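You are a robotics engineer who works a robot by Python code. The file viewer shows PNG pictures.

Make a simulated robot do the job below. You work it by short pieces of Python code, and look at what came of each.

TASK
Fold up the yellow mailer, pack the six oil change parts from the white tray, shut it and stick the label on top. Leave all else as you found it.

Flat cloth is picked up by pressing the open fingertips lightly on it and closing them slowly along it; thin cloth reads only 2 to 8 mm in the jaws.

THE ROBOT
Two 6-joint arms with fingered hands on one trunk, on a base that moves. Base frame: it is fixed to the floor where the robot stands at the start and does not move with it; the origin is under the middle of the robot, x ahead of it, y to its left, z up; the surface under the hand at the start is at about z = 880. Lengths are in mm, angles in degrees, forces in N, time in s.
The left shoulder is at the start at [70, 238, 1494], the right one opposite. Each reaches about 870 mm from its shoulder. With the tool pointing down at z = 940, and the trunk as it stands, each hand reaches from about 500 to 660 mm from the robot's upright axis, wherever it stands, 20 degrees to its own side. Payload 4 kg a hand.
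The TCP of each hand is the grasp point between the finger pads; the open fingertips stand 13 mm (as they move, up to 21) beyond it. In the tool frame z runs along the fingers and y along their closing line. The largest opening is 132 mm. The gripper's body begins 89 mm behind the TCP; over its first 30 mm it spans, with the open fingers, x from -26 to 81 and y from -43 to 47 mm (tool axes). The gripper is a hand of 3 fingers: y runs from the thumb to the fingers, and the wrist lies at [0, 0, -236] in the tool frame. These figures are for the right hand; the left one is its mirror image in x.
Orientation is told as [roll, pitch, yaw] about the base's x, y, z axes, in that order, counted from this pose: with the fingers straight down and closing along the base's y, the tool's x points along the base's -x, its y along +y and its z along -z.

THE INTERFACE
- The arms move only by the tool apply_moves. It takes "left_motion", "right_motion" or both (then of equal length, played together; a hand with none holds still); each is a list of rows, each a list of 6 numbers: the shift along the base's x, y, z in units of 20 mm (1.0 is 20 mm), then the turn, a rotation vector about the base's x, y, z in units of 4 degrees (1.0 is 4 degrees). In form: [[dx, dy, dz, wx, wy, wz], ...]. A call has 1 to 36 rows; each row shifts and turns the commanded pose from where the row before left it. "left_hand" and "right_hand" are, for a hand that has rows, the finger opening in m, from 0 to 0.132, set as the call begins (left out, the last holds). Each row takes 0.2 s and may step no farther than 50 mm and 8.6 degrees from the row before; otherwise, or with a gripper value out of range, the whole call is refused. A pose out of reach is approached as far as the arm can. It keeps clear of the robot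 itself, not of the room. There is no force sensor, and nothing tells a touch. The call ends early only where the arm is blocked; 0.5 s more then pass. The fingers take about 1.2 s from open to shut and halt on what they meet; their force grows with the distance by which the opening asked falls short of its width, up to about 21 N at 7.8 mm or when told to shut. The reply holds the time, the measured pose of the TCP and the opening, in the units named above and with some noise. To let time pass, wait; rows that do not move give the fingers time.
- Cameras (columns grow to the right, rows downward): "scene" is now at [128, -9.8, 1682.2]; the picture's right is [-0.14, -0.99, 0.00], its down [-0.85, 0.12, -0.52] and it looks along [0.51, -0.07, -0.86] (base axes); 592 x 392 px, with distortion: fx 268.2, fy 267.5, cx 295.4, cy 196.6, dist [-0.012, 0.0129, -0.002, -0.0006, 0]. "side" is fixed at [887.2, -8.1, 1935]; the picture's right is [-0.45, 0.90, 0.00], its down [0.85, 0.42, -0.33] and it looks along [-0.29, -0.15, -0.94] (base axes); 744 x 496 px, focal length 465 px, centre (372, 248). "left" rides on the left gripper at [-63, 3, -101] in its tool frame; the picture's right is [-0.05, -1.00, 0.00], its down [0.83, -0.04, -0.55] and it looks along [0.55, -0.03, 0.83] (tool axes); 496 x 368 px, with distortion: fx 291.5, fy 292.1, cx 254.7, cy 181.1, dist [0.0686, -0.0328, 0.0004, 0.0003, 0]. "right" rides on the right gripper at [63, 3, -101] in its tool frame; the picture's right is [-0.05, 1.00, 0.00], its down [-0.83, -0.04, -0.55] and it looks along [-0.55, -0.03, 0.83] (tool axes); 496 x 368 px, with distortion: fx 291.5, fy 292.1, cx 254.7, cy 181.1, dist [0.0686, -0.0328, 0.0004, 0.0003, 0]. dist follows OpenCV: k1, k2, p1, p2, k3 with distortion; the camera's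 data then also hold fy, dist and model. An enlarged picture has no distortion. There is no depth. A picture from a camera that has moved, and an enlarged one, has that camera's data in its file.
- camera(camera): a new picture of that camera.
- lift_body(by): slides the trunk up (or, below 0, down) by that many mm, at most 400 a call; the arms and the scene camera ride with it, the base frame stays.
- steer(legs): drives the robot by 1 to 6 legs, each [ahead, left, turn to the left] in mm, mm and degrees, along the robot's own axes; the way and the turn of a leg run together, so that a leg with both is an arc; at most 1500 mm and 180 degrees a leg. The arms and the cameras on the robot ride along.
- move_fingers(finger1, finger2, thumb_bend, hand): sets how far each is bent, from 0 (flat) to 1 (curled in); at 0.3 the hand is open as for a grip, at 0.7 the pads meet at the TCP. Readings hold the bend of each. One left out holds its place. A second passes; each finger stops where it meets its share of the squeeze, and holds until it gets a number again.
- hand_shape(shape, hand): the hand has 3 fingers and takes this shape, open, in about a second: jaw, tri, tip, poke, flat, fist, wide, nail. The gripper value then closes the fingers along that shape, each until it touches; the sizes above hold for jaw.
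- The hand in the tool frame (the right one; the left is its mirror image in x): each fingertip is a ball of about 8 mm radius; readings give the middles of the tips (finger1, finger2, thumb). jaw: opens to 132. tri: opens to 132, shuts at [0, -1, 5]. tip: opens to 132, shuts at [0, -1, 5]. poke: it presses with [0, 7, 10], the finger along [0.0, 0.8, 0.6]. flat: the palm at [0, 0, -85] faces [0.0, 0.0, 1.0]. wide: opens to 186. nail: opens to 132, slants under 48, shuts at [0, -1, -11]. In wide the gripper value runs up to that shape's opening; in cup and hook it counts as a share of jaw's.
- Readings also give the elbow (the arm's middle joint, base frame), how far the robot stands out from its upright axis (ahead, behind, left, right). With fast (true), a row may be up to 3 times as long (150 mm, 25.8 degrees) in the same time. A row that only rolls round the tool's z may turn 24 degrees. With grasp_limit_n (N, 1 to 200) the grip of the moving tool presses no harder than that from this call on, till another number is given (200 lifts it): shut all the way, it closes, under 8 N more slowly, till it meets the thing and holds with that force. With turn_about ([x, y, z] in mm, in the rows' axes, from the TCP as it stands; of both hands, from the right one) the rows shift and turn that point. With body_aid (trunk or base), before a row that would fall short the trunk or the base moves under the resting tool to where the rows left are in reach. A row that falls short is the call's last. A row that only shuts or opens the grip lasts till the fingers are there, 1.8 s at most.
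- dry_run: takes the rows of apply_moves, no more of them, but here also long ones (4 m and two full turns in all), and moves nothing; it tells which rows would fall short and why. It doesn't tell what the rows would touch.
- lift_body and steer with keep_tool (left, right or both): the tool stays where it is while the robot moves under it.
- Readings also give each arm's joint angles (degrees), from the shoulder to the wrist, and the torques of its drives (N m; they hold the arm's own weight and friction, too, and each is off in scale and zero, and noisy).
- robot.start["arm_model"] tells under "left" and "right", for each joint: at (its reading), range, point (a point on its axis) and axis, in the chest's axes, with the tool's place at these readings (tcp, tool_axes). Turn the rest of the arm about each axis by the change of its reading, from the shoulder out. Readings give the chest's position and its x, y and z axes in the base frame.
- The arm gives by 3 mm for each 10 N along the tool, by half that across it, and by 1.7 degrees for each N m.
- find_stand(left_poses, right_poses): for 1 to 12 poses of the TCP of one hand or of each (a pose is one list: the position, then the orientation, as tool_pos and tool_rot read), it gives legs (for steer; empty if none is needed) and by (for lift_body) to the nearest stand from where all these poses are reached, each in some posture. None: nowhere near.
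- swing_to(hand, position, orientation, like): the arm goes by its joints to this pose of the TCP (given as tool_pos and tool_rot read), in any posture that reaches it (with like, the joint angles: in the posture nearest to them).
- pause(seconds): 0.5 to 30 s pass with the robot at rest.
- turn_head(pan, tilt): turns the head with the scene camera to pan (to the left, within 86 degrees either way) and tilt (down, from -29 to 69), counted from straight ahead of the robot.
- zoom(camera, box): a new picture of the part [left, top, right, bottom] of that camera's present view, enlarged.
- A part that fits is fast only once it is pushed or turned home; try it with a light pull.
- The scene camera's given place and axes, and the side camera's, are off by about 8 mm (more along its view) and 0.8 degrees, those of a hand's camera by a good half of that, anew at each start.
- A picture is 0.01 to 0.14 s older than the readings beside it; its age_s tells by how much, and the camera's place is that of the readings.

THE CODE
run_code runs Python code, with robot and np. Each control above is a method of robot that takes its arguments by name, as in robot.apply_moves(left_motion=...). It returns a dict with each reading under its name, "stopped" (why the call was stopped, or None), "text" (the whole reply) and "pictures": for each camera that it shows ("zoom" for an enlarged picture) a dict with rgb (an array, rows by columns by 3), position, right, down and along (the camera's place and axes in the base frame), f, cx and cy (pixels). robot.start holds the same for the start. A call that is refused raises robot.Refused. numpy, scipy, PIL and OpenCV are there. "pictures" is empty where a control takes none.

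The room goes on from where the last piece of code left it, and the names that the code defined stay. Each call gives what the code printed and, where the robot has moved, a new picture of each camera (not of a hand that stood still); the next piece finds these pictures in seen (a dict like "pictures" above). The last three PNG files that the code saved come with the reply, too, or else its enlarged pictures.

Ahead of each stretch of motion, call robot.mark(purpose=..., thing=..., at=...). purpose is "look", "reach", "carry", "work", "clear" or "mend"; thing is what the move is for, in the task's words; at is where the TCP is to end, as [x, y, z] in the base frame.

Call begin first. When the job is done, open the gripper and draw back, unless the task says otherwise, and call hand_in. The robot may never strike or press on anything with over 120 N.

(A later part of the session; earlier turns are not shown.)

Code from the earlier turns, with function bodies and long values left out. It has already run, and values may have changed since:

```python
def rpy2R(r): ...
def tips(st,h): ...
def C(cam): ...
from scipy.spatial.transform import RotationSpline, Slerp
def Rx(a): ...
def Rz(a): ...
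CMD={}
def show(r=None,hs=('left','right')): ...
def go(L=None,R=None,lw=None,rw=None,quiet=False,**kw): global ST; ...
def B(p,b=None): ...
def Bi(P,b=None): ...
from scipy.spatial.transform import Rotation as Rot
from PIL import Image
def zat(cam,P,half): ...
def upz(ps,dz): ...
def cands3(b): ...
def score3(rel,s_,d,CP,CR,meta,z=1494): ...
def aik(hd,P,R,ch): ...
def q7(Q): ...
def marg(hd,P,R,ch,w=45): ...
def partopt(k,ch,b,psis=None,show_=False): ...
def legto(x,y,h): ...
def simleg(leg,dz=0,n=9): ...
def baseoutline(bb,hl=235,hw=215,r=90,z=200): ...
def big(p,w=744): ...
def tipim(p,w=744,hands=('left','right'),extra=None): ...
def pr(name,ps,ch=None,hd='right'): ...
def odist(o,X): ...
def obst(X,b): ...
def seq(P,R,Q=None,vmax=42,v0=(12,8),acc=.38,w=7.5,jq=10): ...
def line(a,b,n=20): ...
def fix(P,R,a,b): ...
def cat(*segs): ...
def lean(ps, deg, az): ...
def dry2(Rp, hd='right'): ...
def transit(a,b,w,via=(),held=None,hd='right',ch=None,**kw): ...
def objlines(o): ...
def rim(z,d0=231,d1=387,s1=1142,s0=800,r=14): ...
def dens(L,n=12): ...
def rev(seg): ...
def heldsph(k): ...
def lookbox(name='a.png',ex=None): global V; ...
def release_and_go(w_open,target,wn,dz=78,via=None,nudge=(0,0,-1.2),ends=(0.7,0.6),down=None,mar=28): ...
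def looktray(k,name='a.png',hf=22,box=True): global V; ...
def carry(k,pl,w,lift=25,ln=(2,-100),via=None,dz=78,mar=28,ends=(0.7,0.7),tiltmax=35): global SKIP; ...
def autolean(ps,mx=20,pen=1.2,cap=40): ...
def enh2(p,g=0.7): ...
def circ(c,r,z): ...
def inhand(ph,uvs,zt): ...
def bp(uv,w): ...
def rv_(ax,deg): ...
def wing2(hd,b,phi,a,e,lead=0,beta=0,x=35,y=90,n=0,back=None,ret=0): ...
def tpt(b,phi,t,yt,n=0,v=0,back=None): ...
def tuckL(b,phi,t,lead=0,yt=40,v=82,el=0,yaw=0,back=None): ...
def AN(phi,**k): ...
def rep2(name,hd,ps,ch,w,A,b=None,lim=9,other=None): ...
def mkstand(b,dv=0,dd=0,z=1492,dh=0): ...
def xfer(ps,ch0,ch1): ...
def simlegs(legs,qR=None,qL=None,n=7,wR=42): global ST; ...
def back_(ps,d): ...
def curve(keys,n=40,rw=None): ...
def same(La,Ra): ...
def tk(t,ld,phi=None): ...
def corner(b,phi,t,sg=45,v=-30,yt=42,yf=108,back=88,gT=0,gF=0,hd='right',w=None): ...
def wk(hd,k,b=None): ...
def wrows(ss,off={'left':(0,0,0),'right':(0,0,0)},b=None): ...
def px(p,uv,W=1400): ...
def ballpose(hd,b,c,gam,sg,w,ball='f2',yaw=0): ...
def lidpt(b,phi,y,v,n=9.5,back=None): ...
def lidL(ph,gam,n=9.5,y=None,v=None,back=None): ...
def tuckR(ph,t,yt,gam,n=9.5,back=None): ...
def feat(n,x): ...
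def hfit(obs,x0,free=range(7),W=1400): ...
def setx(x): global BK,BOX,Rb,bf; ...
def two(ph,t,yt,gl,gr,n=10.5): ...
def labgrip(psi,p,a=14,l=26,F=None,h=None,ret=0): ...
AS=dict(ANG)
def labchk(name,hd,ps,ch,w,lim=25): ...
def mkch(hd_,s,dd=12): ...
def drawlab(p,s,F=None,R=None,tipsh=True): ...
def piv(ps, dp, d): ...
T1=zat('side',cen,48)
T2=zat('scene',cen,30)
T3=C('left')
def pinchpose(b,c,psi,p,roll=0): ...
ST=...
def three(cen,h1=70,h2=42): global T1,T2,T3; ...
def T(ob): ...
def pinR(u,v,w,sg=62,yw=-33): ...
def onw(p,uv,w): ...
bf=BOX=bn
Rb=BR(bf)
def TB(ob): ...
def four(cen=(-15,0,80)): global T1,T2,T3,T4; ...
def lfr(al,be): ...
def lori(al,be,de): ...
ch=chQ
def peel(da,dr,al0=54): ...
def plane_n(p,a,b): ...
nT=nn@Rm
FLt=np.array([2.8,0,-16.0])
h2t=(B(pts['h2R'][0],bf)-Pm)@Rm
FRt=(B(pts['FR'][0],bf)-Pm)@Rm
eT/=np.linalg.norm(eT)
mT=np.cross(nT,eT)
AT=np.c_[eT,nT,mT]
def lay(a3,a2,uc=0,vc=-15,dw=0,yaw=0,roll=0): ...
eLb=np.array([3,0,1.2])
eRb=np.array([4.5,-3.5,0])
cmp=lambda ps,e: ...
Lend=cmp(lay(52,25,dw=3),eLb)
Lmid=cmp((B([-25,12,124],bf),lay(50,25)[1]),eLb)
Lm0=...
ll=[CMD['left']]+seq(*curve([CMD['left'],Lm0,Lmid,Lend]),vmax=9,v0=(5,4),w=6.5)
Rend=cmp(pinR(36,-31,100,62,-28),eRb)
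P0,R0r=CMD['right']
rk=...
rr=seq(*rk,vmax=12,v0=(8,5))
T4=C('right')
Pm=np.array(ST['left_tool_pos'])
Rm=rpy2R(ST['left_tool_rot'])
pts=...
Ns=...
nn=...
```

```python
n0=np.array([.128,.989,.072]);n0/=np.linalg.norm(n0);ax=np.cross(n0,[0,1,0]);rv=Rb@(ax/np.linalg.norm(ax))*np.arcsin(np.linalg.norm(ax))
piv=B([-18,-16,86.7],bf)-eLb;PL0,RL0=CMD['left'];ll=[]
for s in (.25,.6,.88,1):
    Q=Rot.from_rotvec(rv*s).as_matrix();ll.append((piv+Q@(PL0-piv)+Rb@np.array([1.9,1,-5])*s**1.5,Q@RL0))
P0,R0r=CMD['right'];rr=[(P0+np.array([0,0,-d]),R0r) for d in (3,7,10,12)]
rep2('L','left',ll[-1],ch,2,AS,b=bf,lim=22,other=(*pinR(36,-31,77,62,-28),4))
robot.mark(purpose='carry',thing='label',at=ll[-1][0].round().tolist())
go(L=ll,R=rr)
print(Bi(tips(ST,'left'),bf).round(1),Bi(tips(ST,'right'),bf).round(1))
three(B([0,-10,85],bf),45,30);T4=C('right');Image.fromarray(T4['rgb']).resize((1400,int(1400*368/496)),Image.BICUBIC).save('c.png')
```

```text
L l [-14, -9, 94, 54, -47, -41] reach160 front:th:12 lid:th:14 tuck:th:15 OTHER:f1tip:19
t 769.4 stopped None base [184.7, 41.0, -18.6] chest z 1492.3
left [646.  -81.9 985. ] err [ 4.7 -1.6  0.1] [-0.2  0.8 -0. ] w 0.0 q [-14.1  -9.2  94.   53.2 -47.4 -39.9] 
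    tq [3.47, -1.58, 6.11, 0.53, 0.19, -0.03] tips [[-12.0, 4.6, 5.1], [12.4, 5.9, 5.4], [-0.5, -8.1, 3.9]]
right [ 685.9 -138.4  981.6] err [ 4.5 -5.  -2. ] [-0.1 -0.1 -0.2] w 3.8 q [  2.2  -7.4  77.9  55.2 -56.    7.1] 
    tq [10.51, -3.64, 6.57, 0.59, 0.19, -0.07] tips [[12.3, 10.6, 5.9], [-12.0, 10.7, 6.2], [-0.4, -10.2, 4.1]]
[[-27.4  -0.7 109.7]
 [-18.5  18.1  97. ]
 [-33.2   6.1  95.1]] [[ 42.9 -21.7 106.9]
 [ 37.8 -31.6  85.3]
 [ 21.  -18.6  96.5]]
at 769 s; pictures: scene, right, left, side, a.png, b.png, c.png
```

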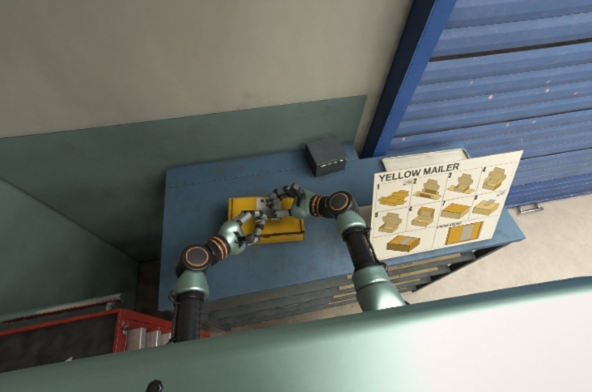

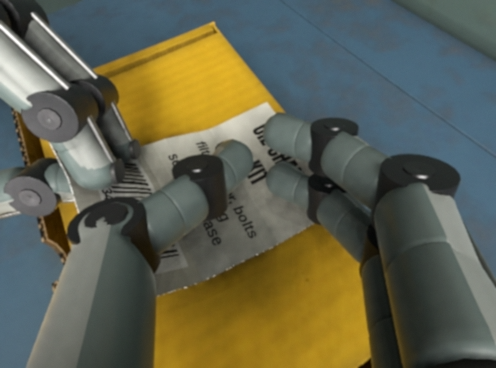

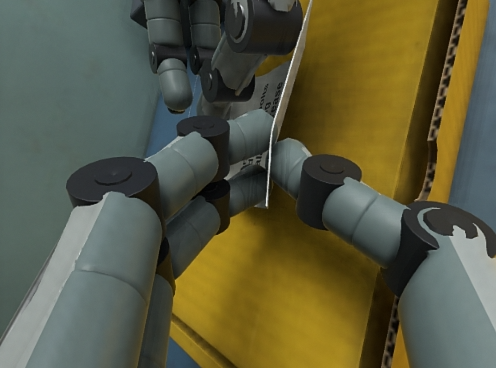

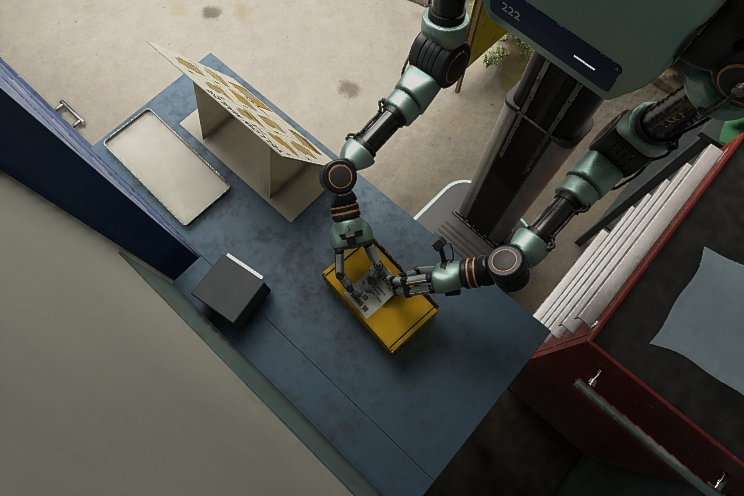

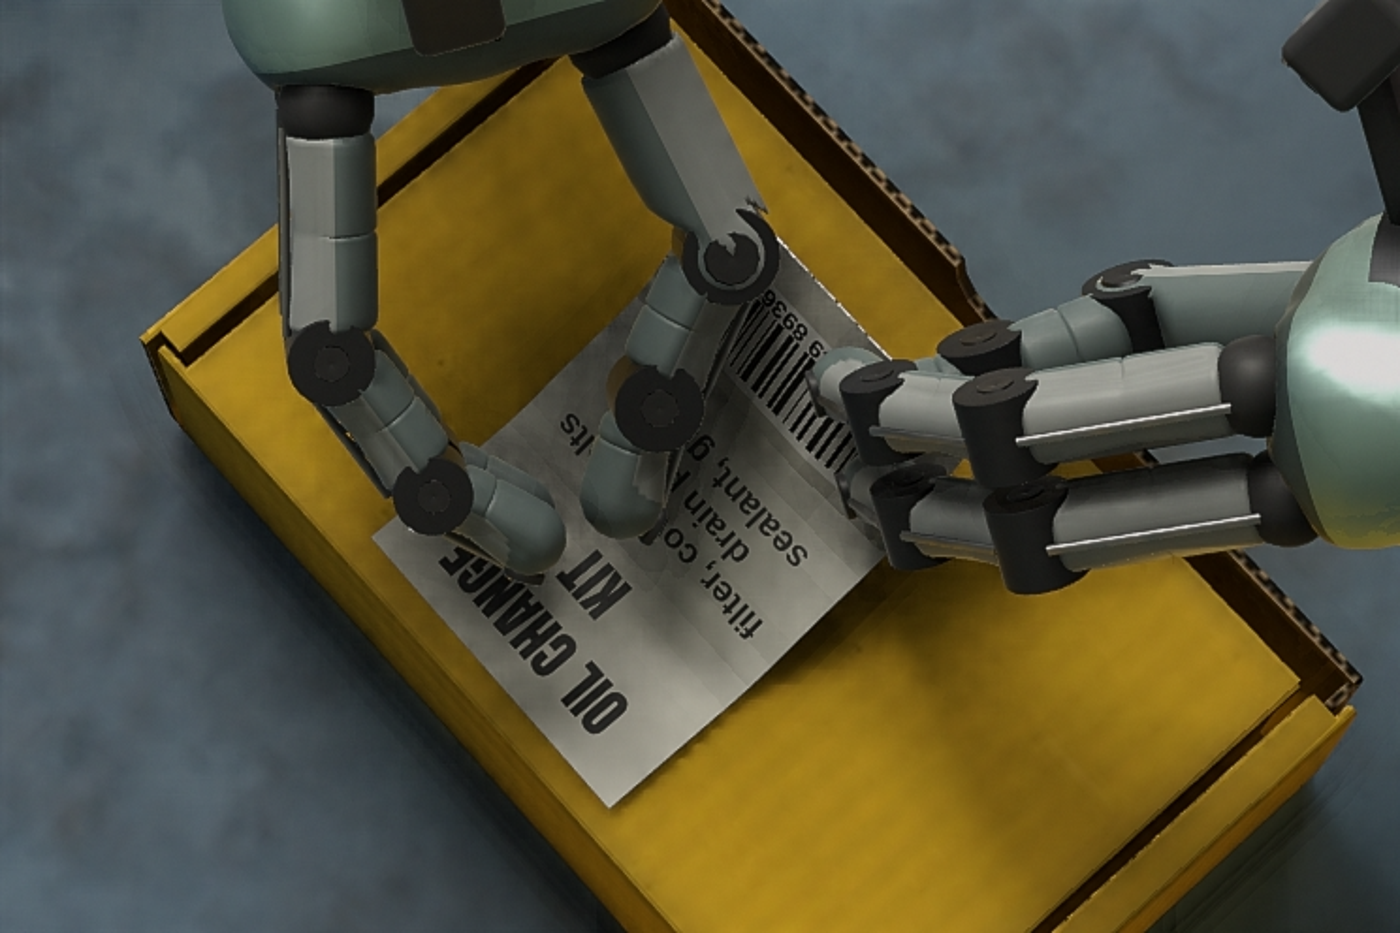

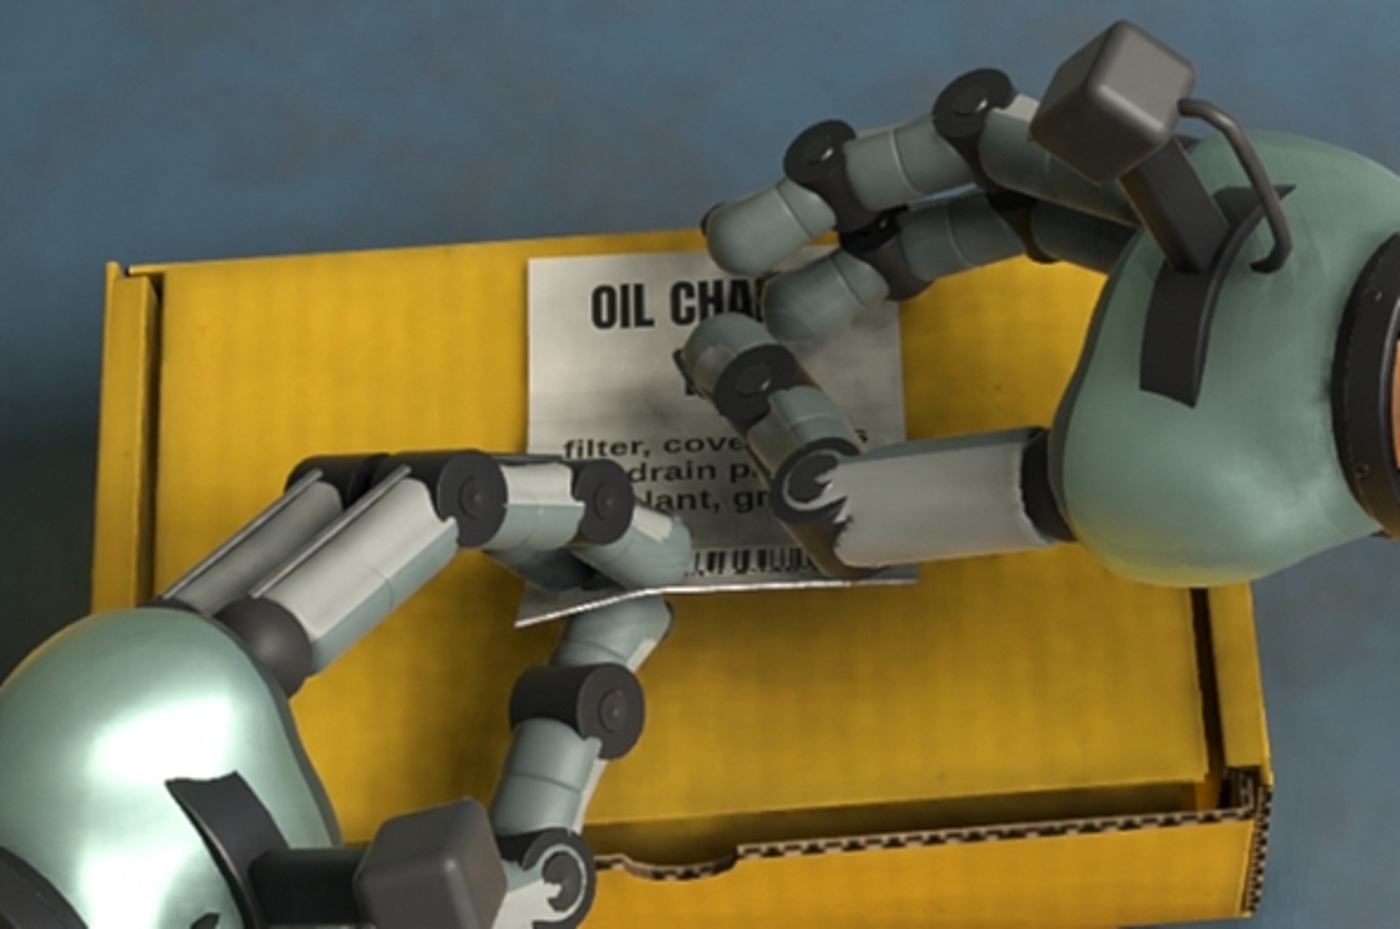

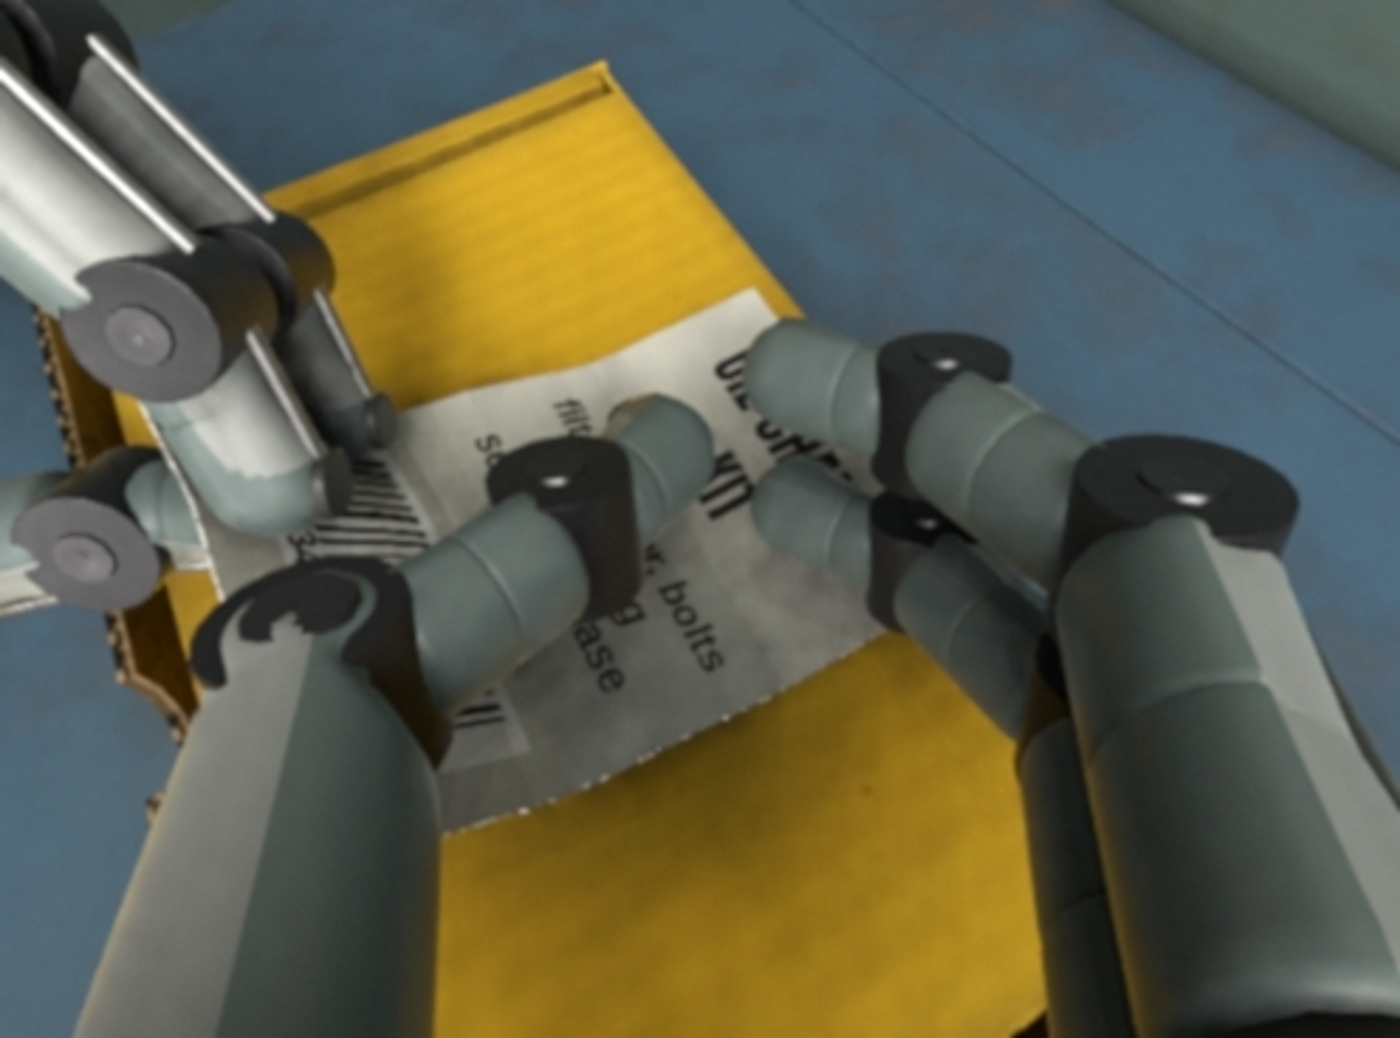

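```python
print('BL',TB([(T1,(609,808)),(T2,(528,259)),(T4,(753,288))]))
print('h1L',TB([(T1,(748,690)),(T4,(597,362))]))
for n_,p,uv,w in [('BL',T1,(609,808),68.7),('BR',T1,(372,537),68.7),('BL',T2,(528,259),68.7),('B',T2,(710,252),68.7),('BL',T4,(753,288),68.7),('lidB',T2,(528,240),68.5),('lidB',T2,(700,229),68.5),('lidB',T4,(760,262),68.5),('lidB',T1,(597,838),68.5),('lidB',T1,(350,570),68.5)]:
    print(n_,Bi(onw(p,uv,w),bf).round(1))
```

```text
BL (array([60.5, 26. , 69. ]), [0.7, 0.6, 0.6])
h1L (array([22.8, 26.5, 67.7]), [1.0, 1.0])
BL [59.9 26.3 68.7]
BR [ 59.4 -49.5  68.7]
BL [61.4 26.1 68.7]
B [ 60.3 -11.7  68.7]
BL [60.6 25.5 68.7]
lidB [66.1 26.1 68.5]
lidB [66.1 -9.8 68.5]
lidB [65.7 31.2 68.5]
lidB [65.8 29.3 68.5]
lidB [ 67.4 -47.2  68.5]
at 769 s; pictures: none, as the robot has not moved
```

```python
P0,R0r=CMD['right'];rr=[(P0+np.array([0,0,-d]),R0r) for d in (4,8,11,14,17,19)]
robot.mark(purpose='work',thing='label',at=rr[-1][0].round().tolist())
go(R=rr)
print(Bi(tips(ST,'left'),bf).round(1),Bi(tips(ST,'right'),bf).round(1));show(hs=('left',))
four((0,-10,85))
```

```text
t 771.1 stopped None base [184.7, 41.0, -18.7] chest z 1492.9
right [ 686.9 -138.5  971.3] err [ 5.5 -5.1  6.7] [-0.  -0.8  0. ] w 4.3 q [  3.4  -7.   74.1  58.  -54.1   3.7] 
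    tq [0.9, -0.09, 0.11, -1.31, -0.49, 0.15] tips [[12.3, 10.6, 5.9], [-12.0, 7.6, 4.0], [-0.4, -10.2, 4.1]]
[[-29.7  -2.6 110.2]
 [-20.8  16.3  97.5]
 [-35.5   4.3  95.6]] [[ 43.8 -21.4  96.8]
 [ 35.3 -31.5  76.1]
 [ 22.  -18.3  86.2]]
t 771.1 stopped None base [184.7, 41.0, -18.7] chest z 1492.9
left [643.2 -82.7 985.5] err [ 1.9 -2.4  0.6] [-0.2  0.7  0. ] w 0.0 q [-14.   -9.2  93.8  53.2 -47.3 -40. ] 
    tq [4.06, -1.79, 6.36, 0.54, 0.09, 0.04] tips [[-12.0, 4.6, 5.1], [12.4, 5.9, 5.4], [-0.5, -8.1, 3.9]]
at 771 s; pictures: scene, right, side, a.png, b.png, c.png
```

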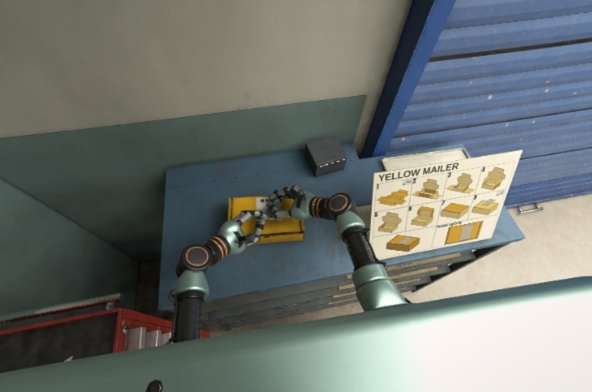

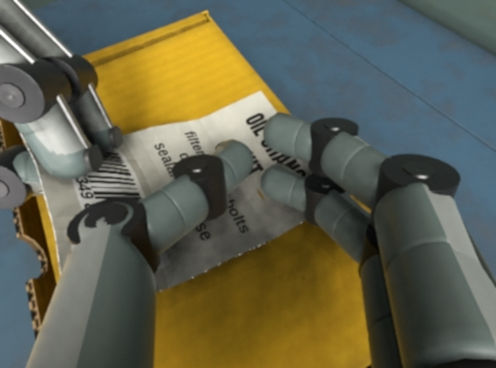

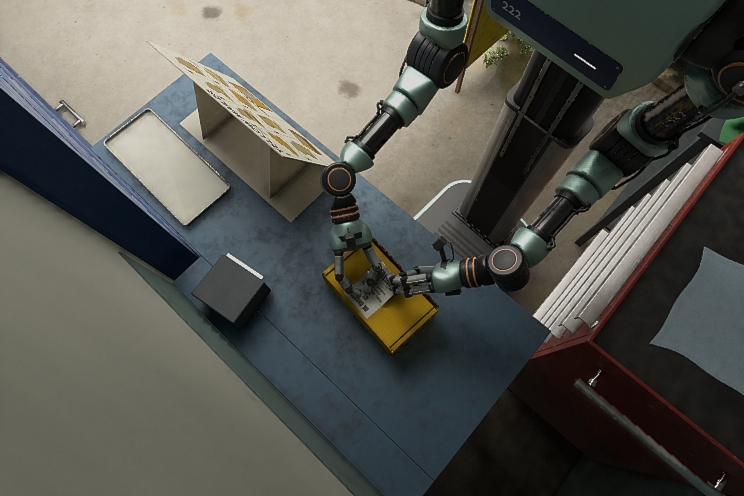

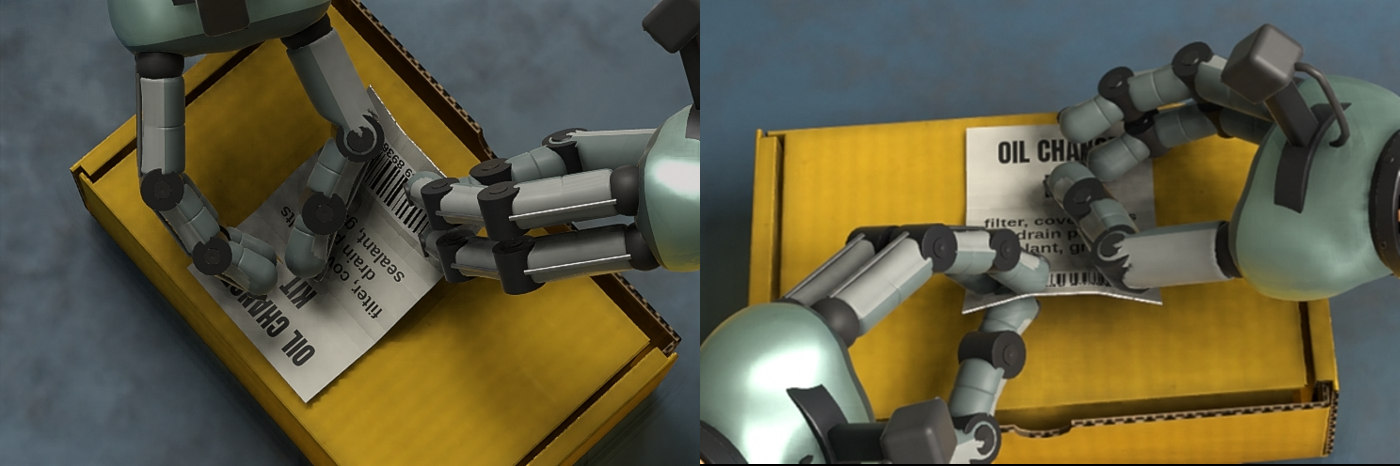

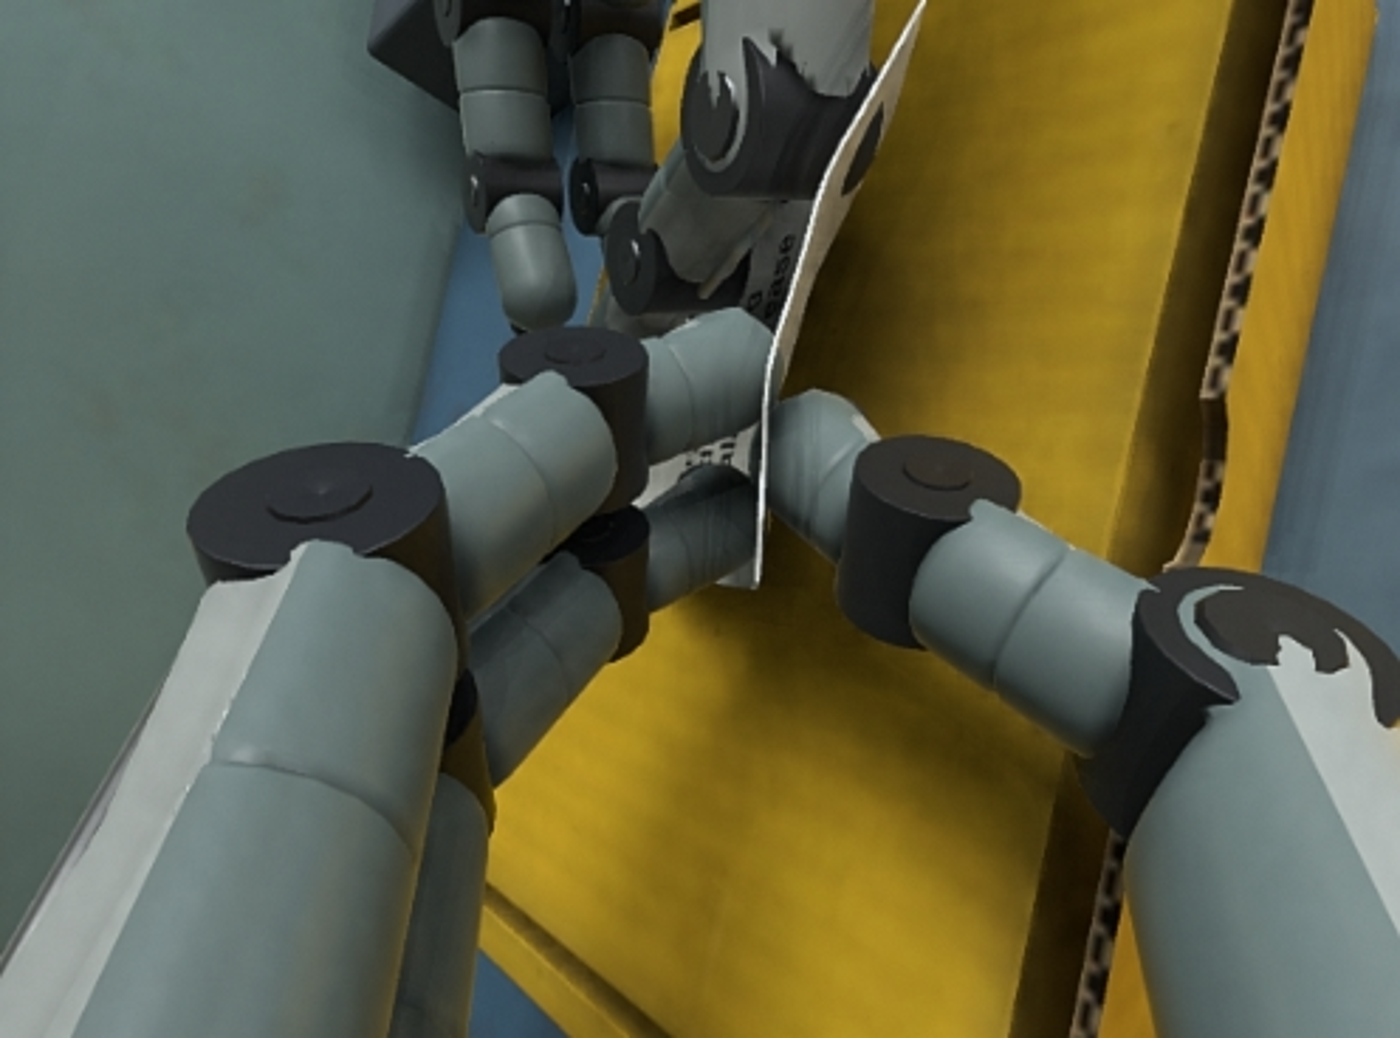

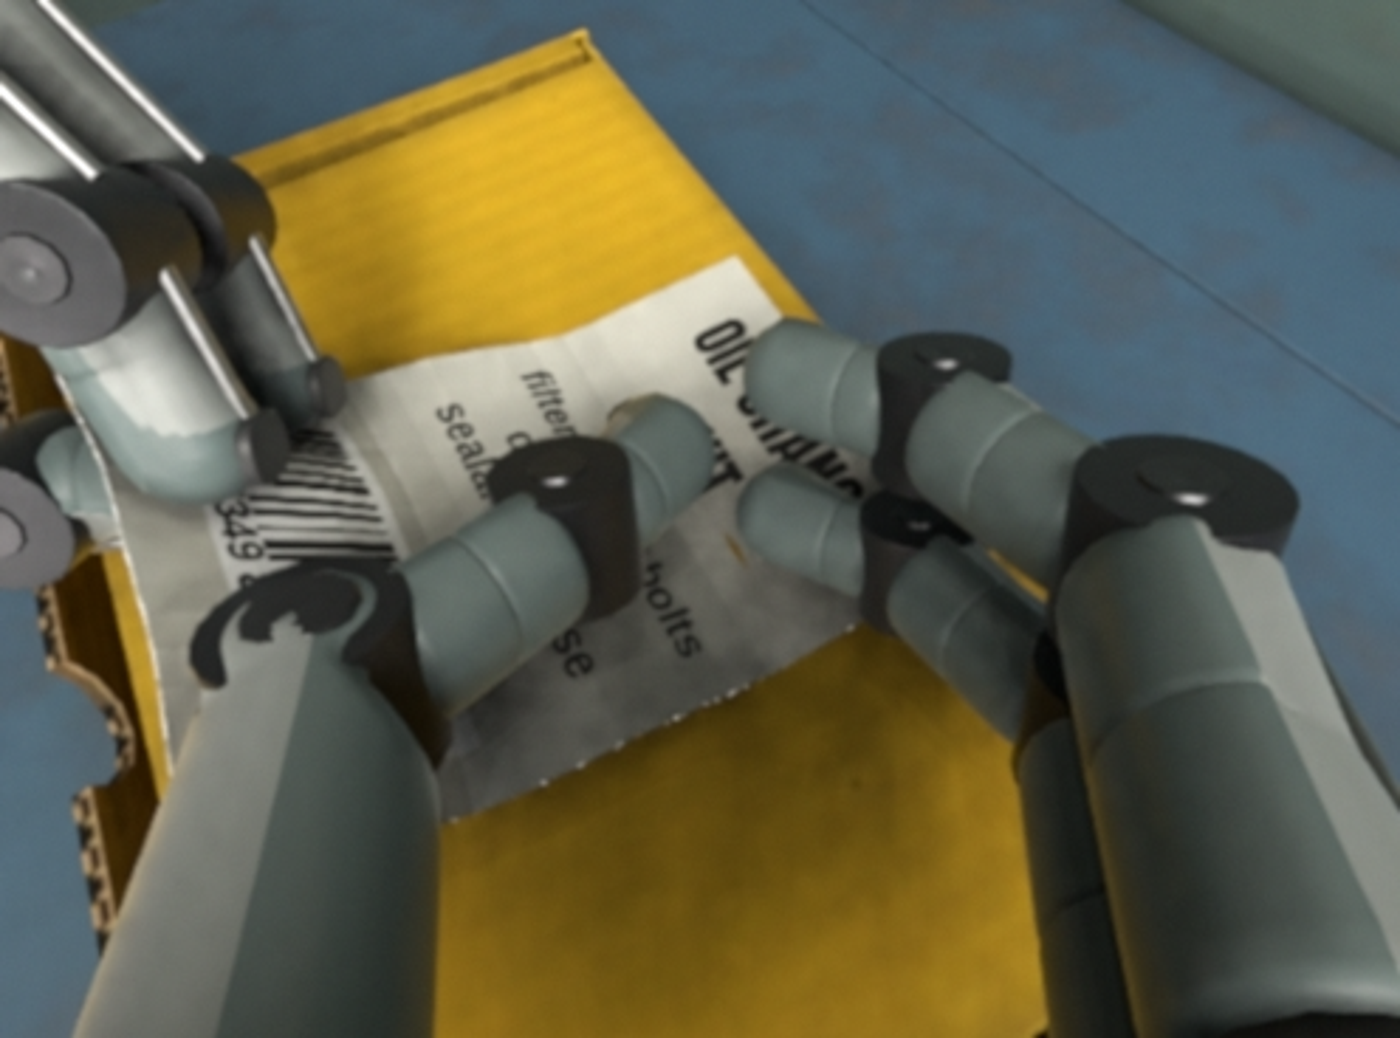

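```python
PL0,RL0=CMD['left'];dv=Rb@np.array([-.8,.4,.43])
for d in (0,12,35): rep2('open%d'%d,'left',(PL0+eLb+dv*d,RL0),ch,22,AS,b=bf,lim=22,other=(np.array(ST['right_tool_pos']),CMD['right'][1],4))
robot.mark(purpose='clear',thing='label',at=(PL0+dv*12).round().tolist())
go(L=[(PL0,RL0)],lw=22,quiet=True);print(ST['time_s'],ST['left_width'])
go(L=[(PL0+dv*d,RL0) for d in (2,5,8.5,12)])
print(Bi(tips(ST,'left'),bf).round(1),Bi(tips(ST,'right'),bf).round(1))
four((0,-10,85))
```

```text
open0 l [-14, -9, 94, 54, -47, -41] reach160 front:th:9 lid:th:10 tuck:th:10 OTHER:f1tip:24
open12 l [-16, -8, 96, 54, -47, -40] reach170 front:th:13 lid:th:17 tuck:th:17 OTHER:f1tip:32
open35 l [-19, -7, 101, 55, -48, -39] reach188 
772.6 28.9
t 774.0 stopped None base [184.8, 41.0, -18.7] chest z 1492.5
left [638.  -73.8 989.6] err [ 3.8 -1.6 -0.4] [-0.1  0.5  0.2] w 21.3 q [-15.7  -8.9  96.1  53.3 -47.6 -39.6] 
    tq [1.52, -0.82, 6.79, 0.57, -0.45, 0.15] tips [[-11.9, 18.6, 5.5], [11.4, 18.8, 5.5], [-0.1, -20.9, 4.8]]
[[-28.1   6.5 123.9]
 [-20.5  24.5 111.2]
 [-51.7   7.5  90. ]] [[ 43.8 -20.2  97. ]
 [ 36.1 -29.   76.2]
 [ 22.  -17.   86.4]]
at 774 s; pictures: scene, left, side, a.png, b.png, c.png
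```

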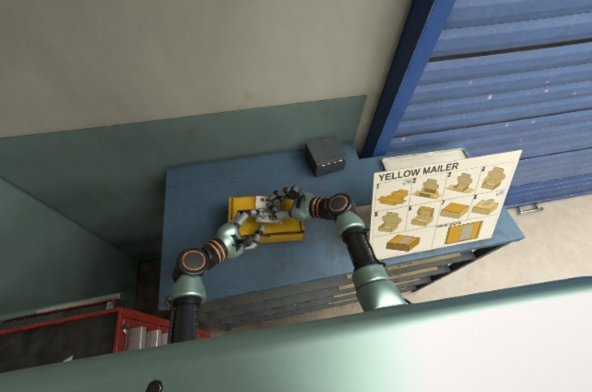

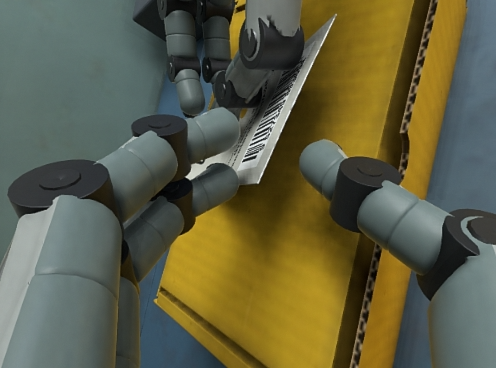

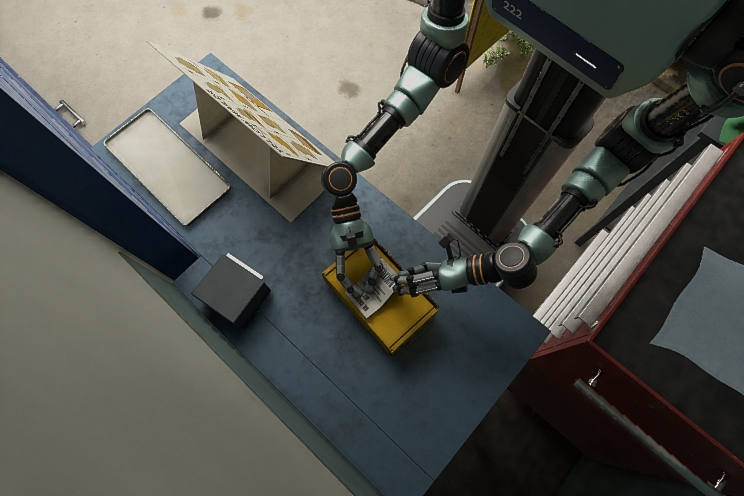

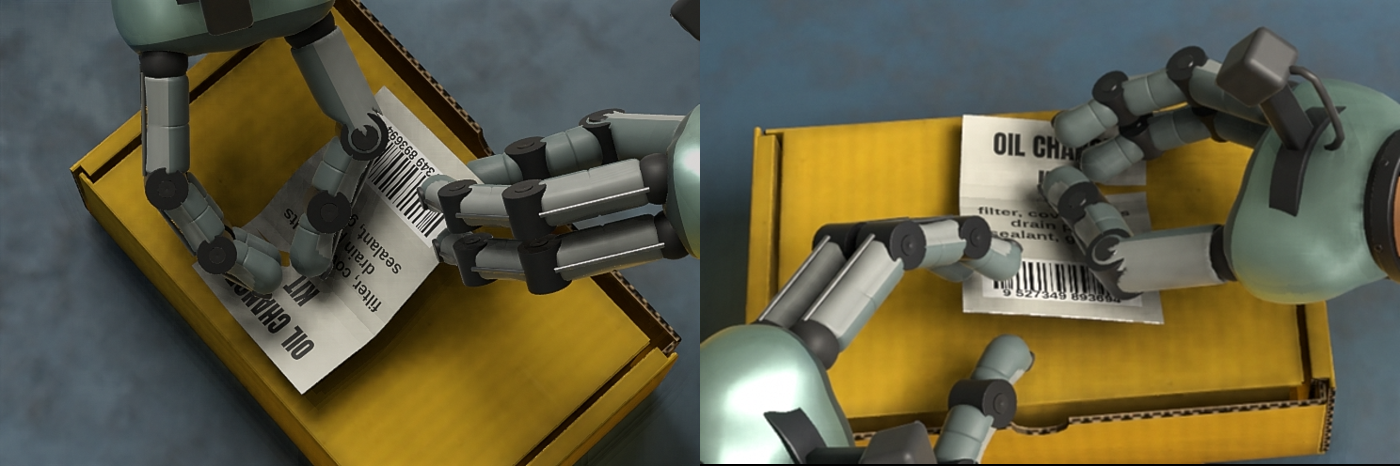

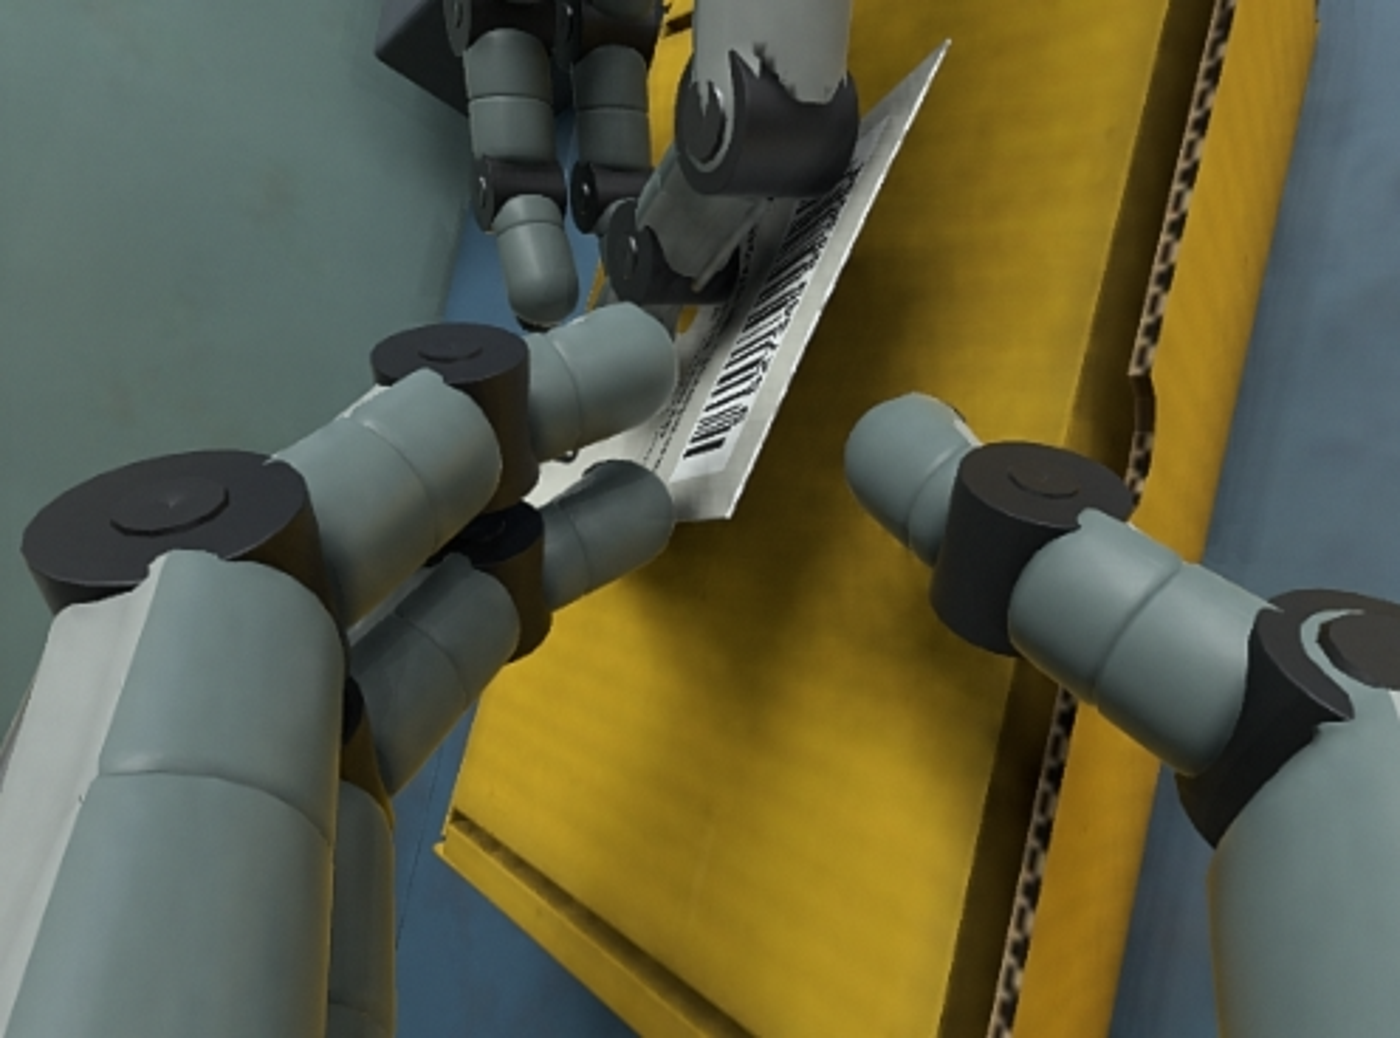

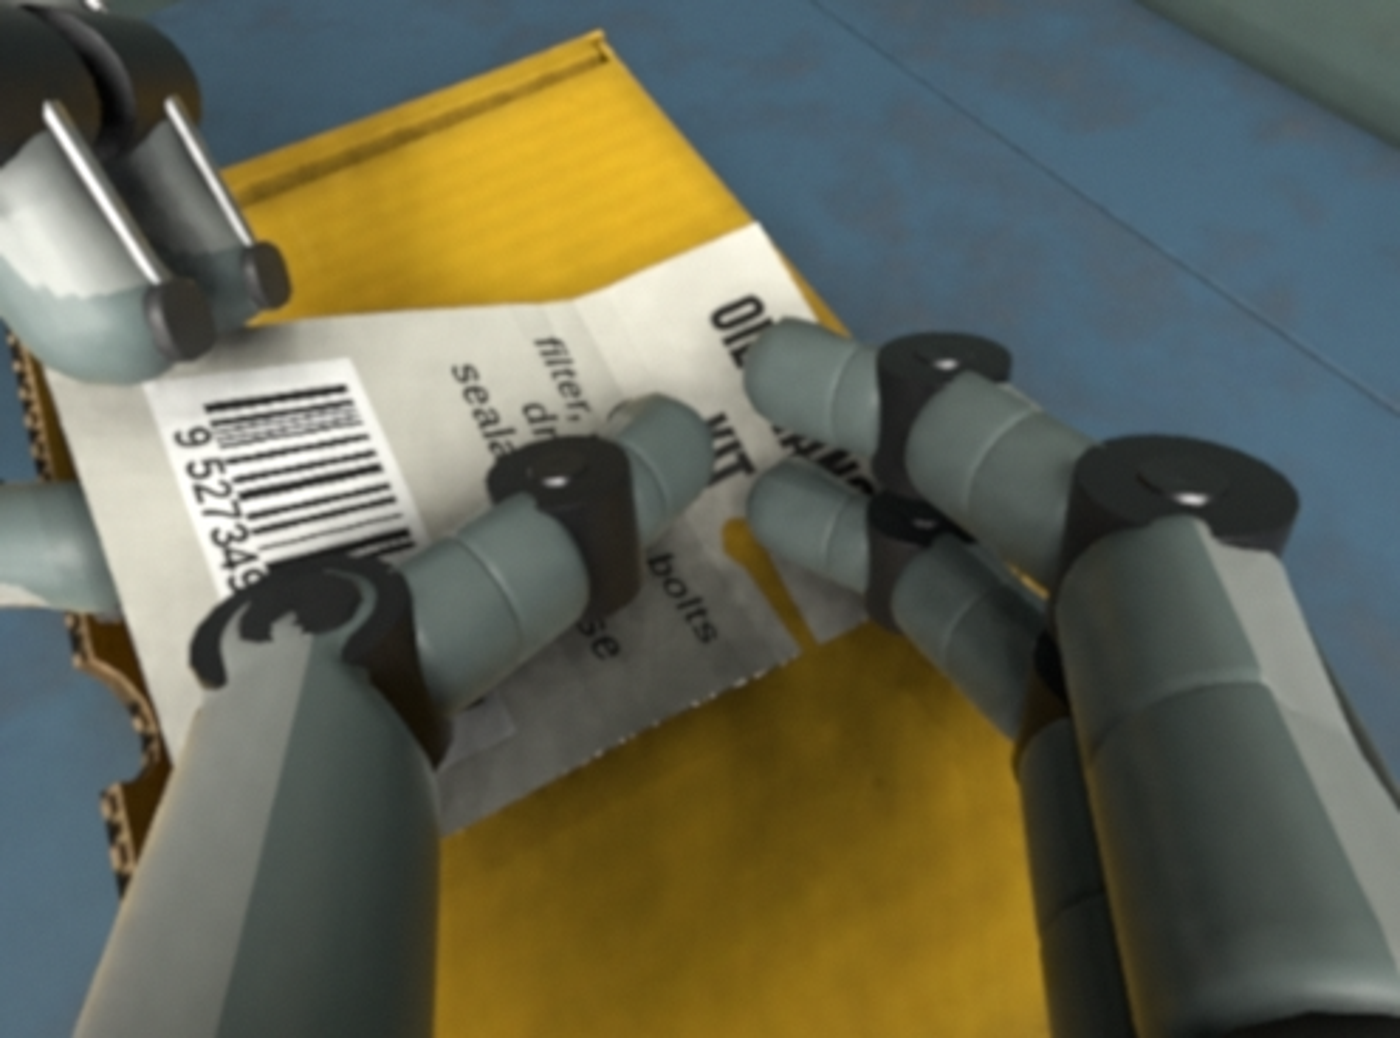

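```python
print('BL',TB([(T1,(602,788)),(T2,(524,230)),(T4,(757,222))]))
print('h1L',TB([(T1,(740,684)),(T4,(575,297))]))
print('FL',TB([(T2,(526,624)),(T3,(731,518))]))
print('FR',TB([(T1,(768,172)),(T2,(928,648)),(T3,(949,40))]))
print('BR',Bi(onw(T1,(382,530),68.7),bf).round(1))
def sv(p,n,w=1200): Image.fromarray(p['rgb']).resize((w,int(w*p['rgb'].shape[0]/p['rgb'].shape[1])),Image.BICUBIC).save(n)
sv(robot.zoom(camera='left',box=[170,0,350,200])['pictures']['zoom'],'d.png')
sv(zat('scene',B([0,-12,85],bf),20),'e.png');sv(zat('side',B([0,-12,85],bf),30),'f.png')
```

```text
BL (array([59.6, 24.8, 79.9]), [0.8, 1.2, 0.6])
h1L (array([23. , 26.6, 78.1]), [0.9, 0.9])
FL (array([-48.1,  22. , 117.3]), [0.0, 0.0])
FR (array([-49.4, -49.9,  99. ]), [2.5, 2.2, 1.1])
BR [ 56.9 -49.3  68.7]
at 774 s; pictures: d.png, e.png, f.png
```

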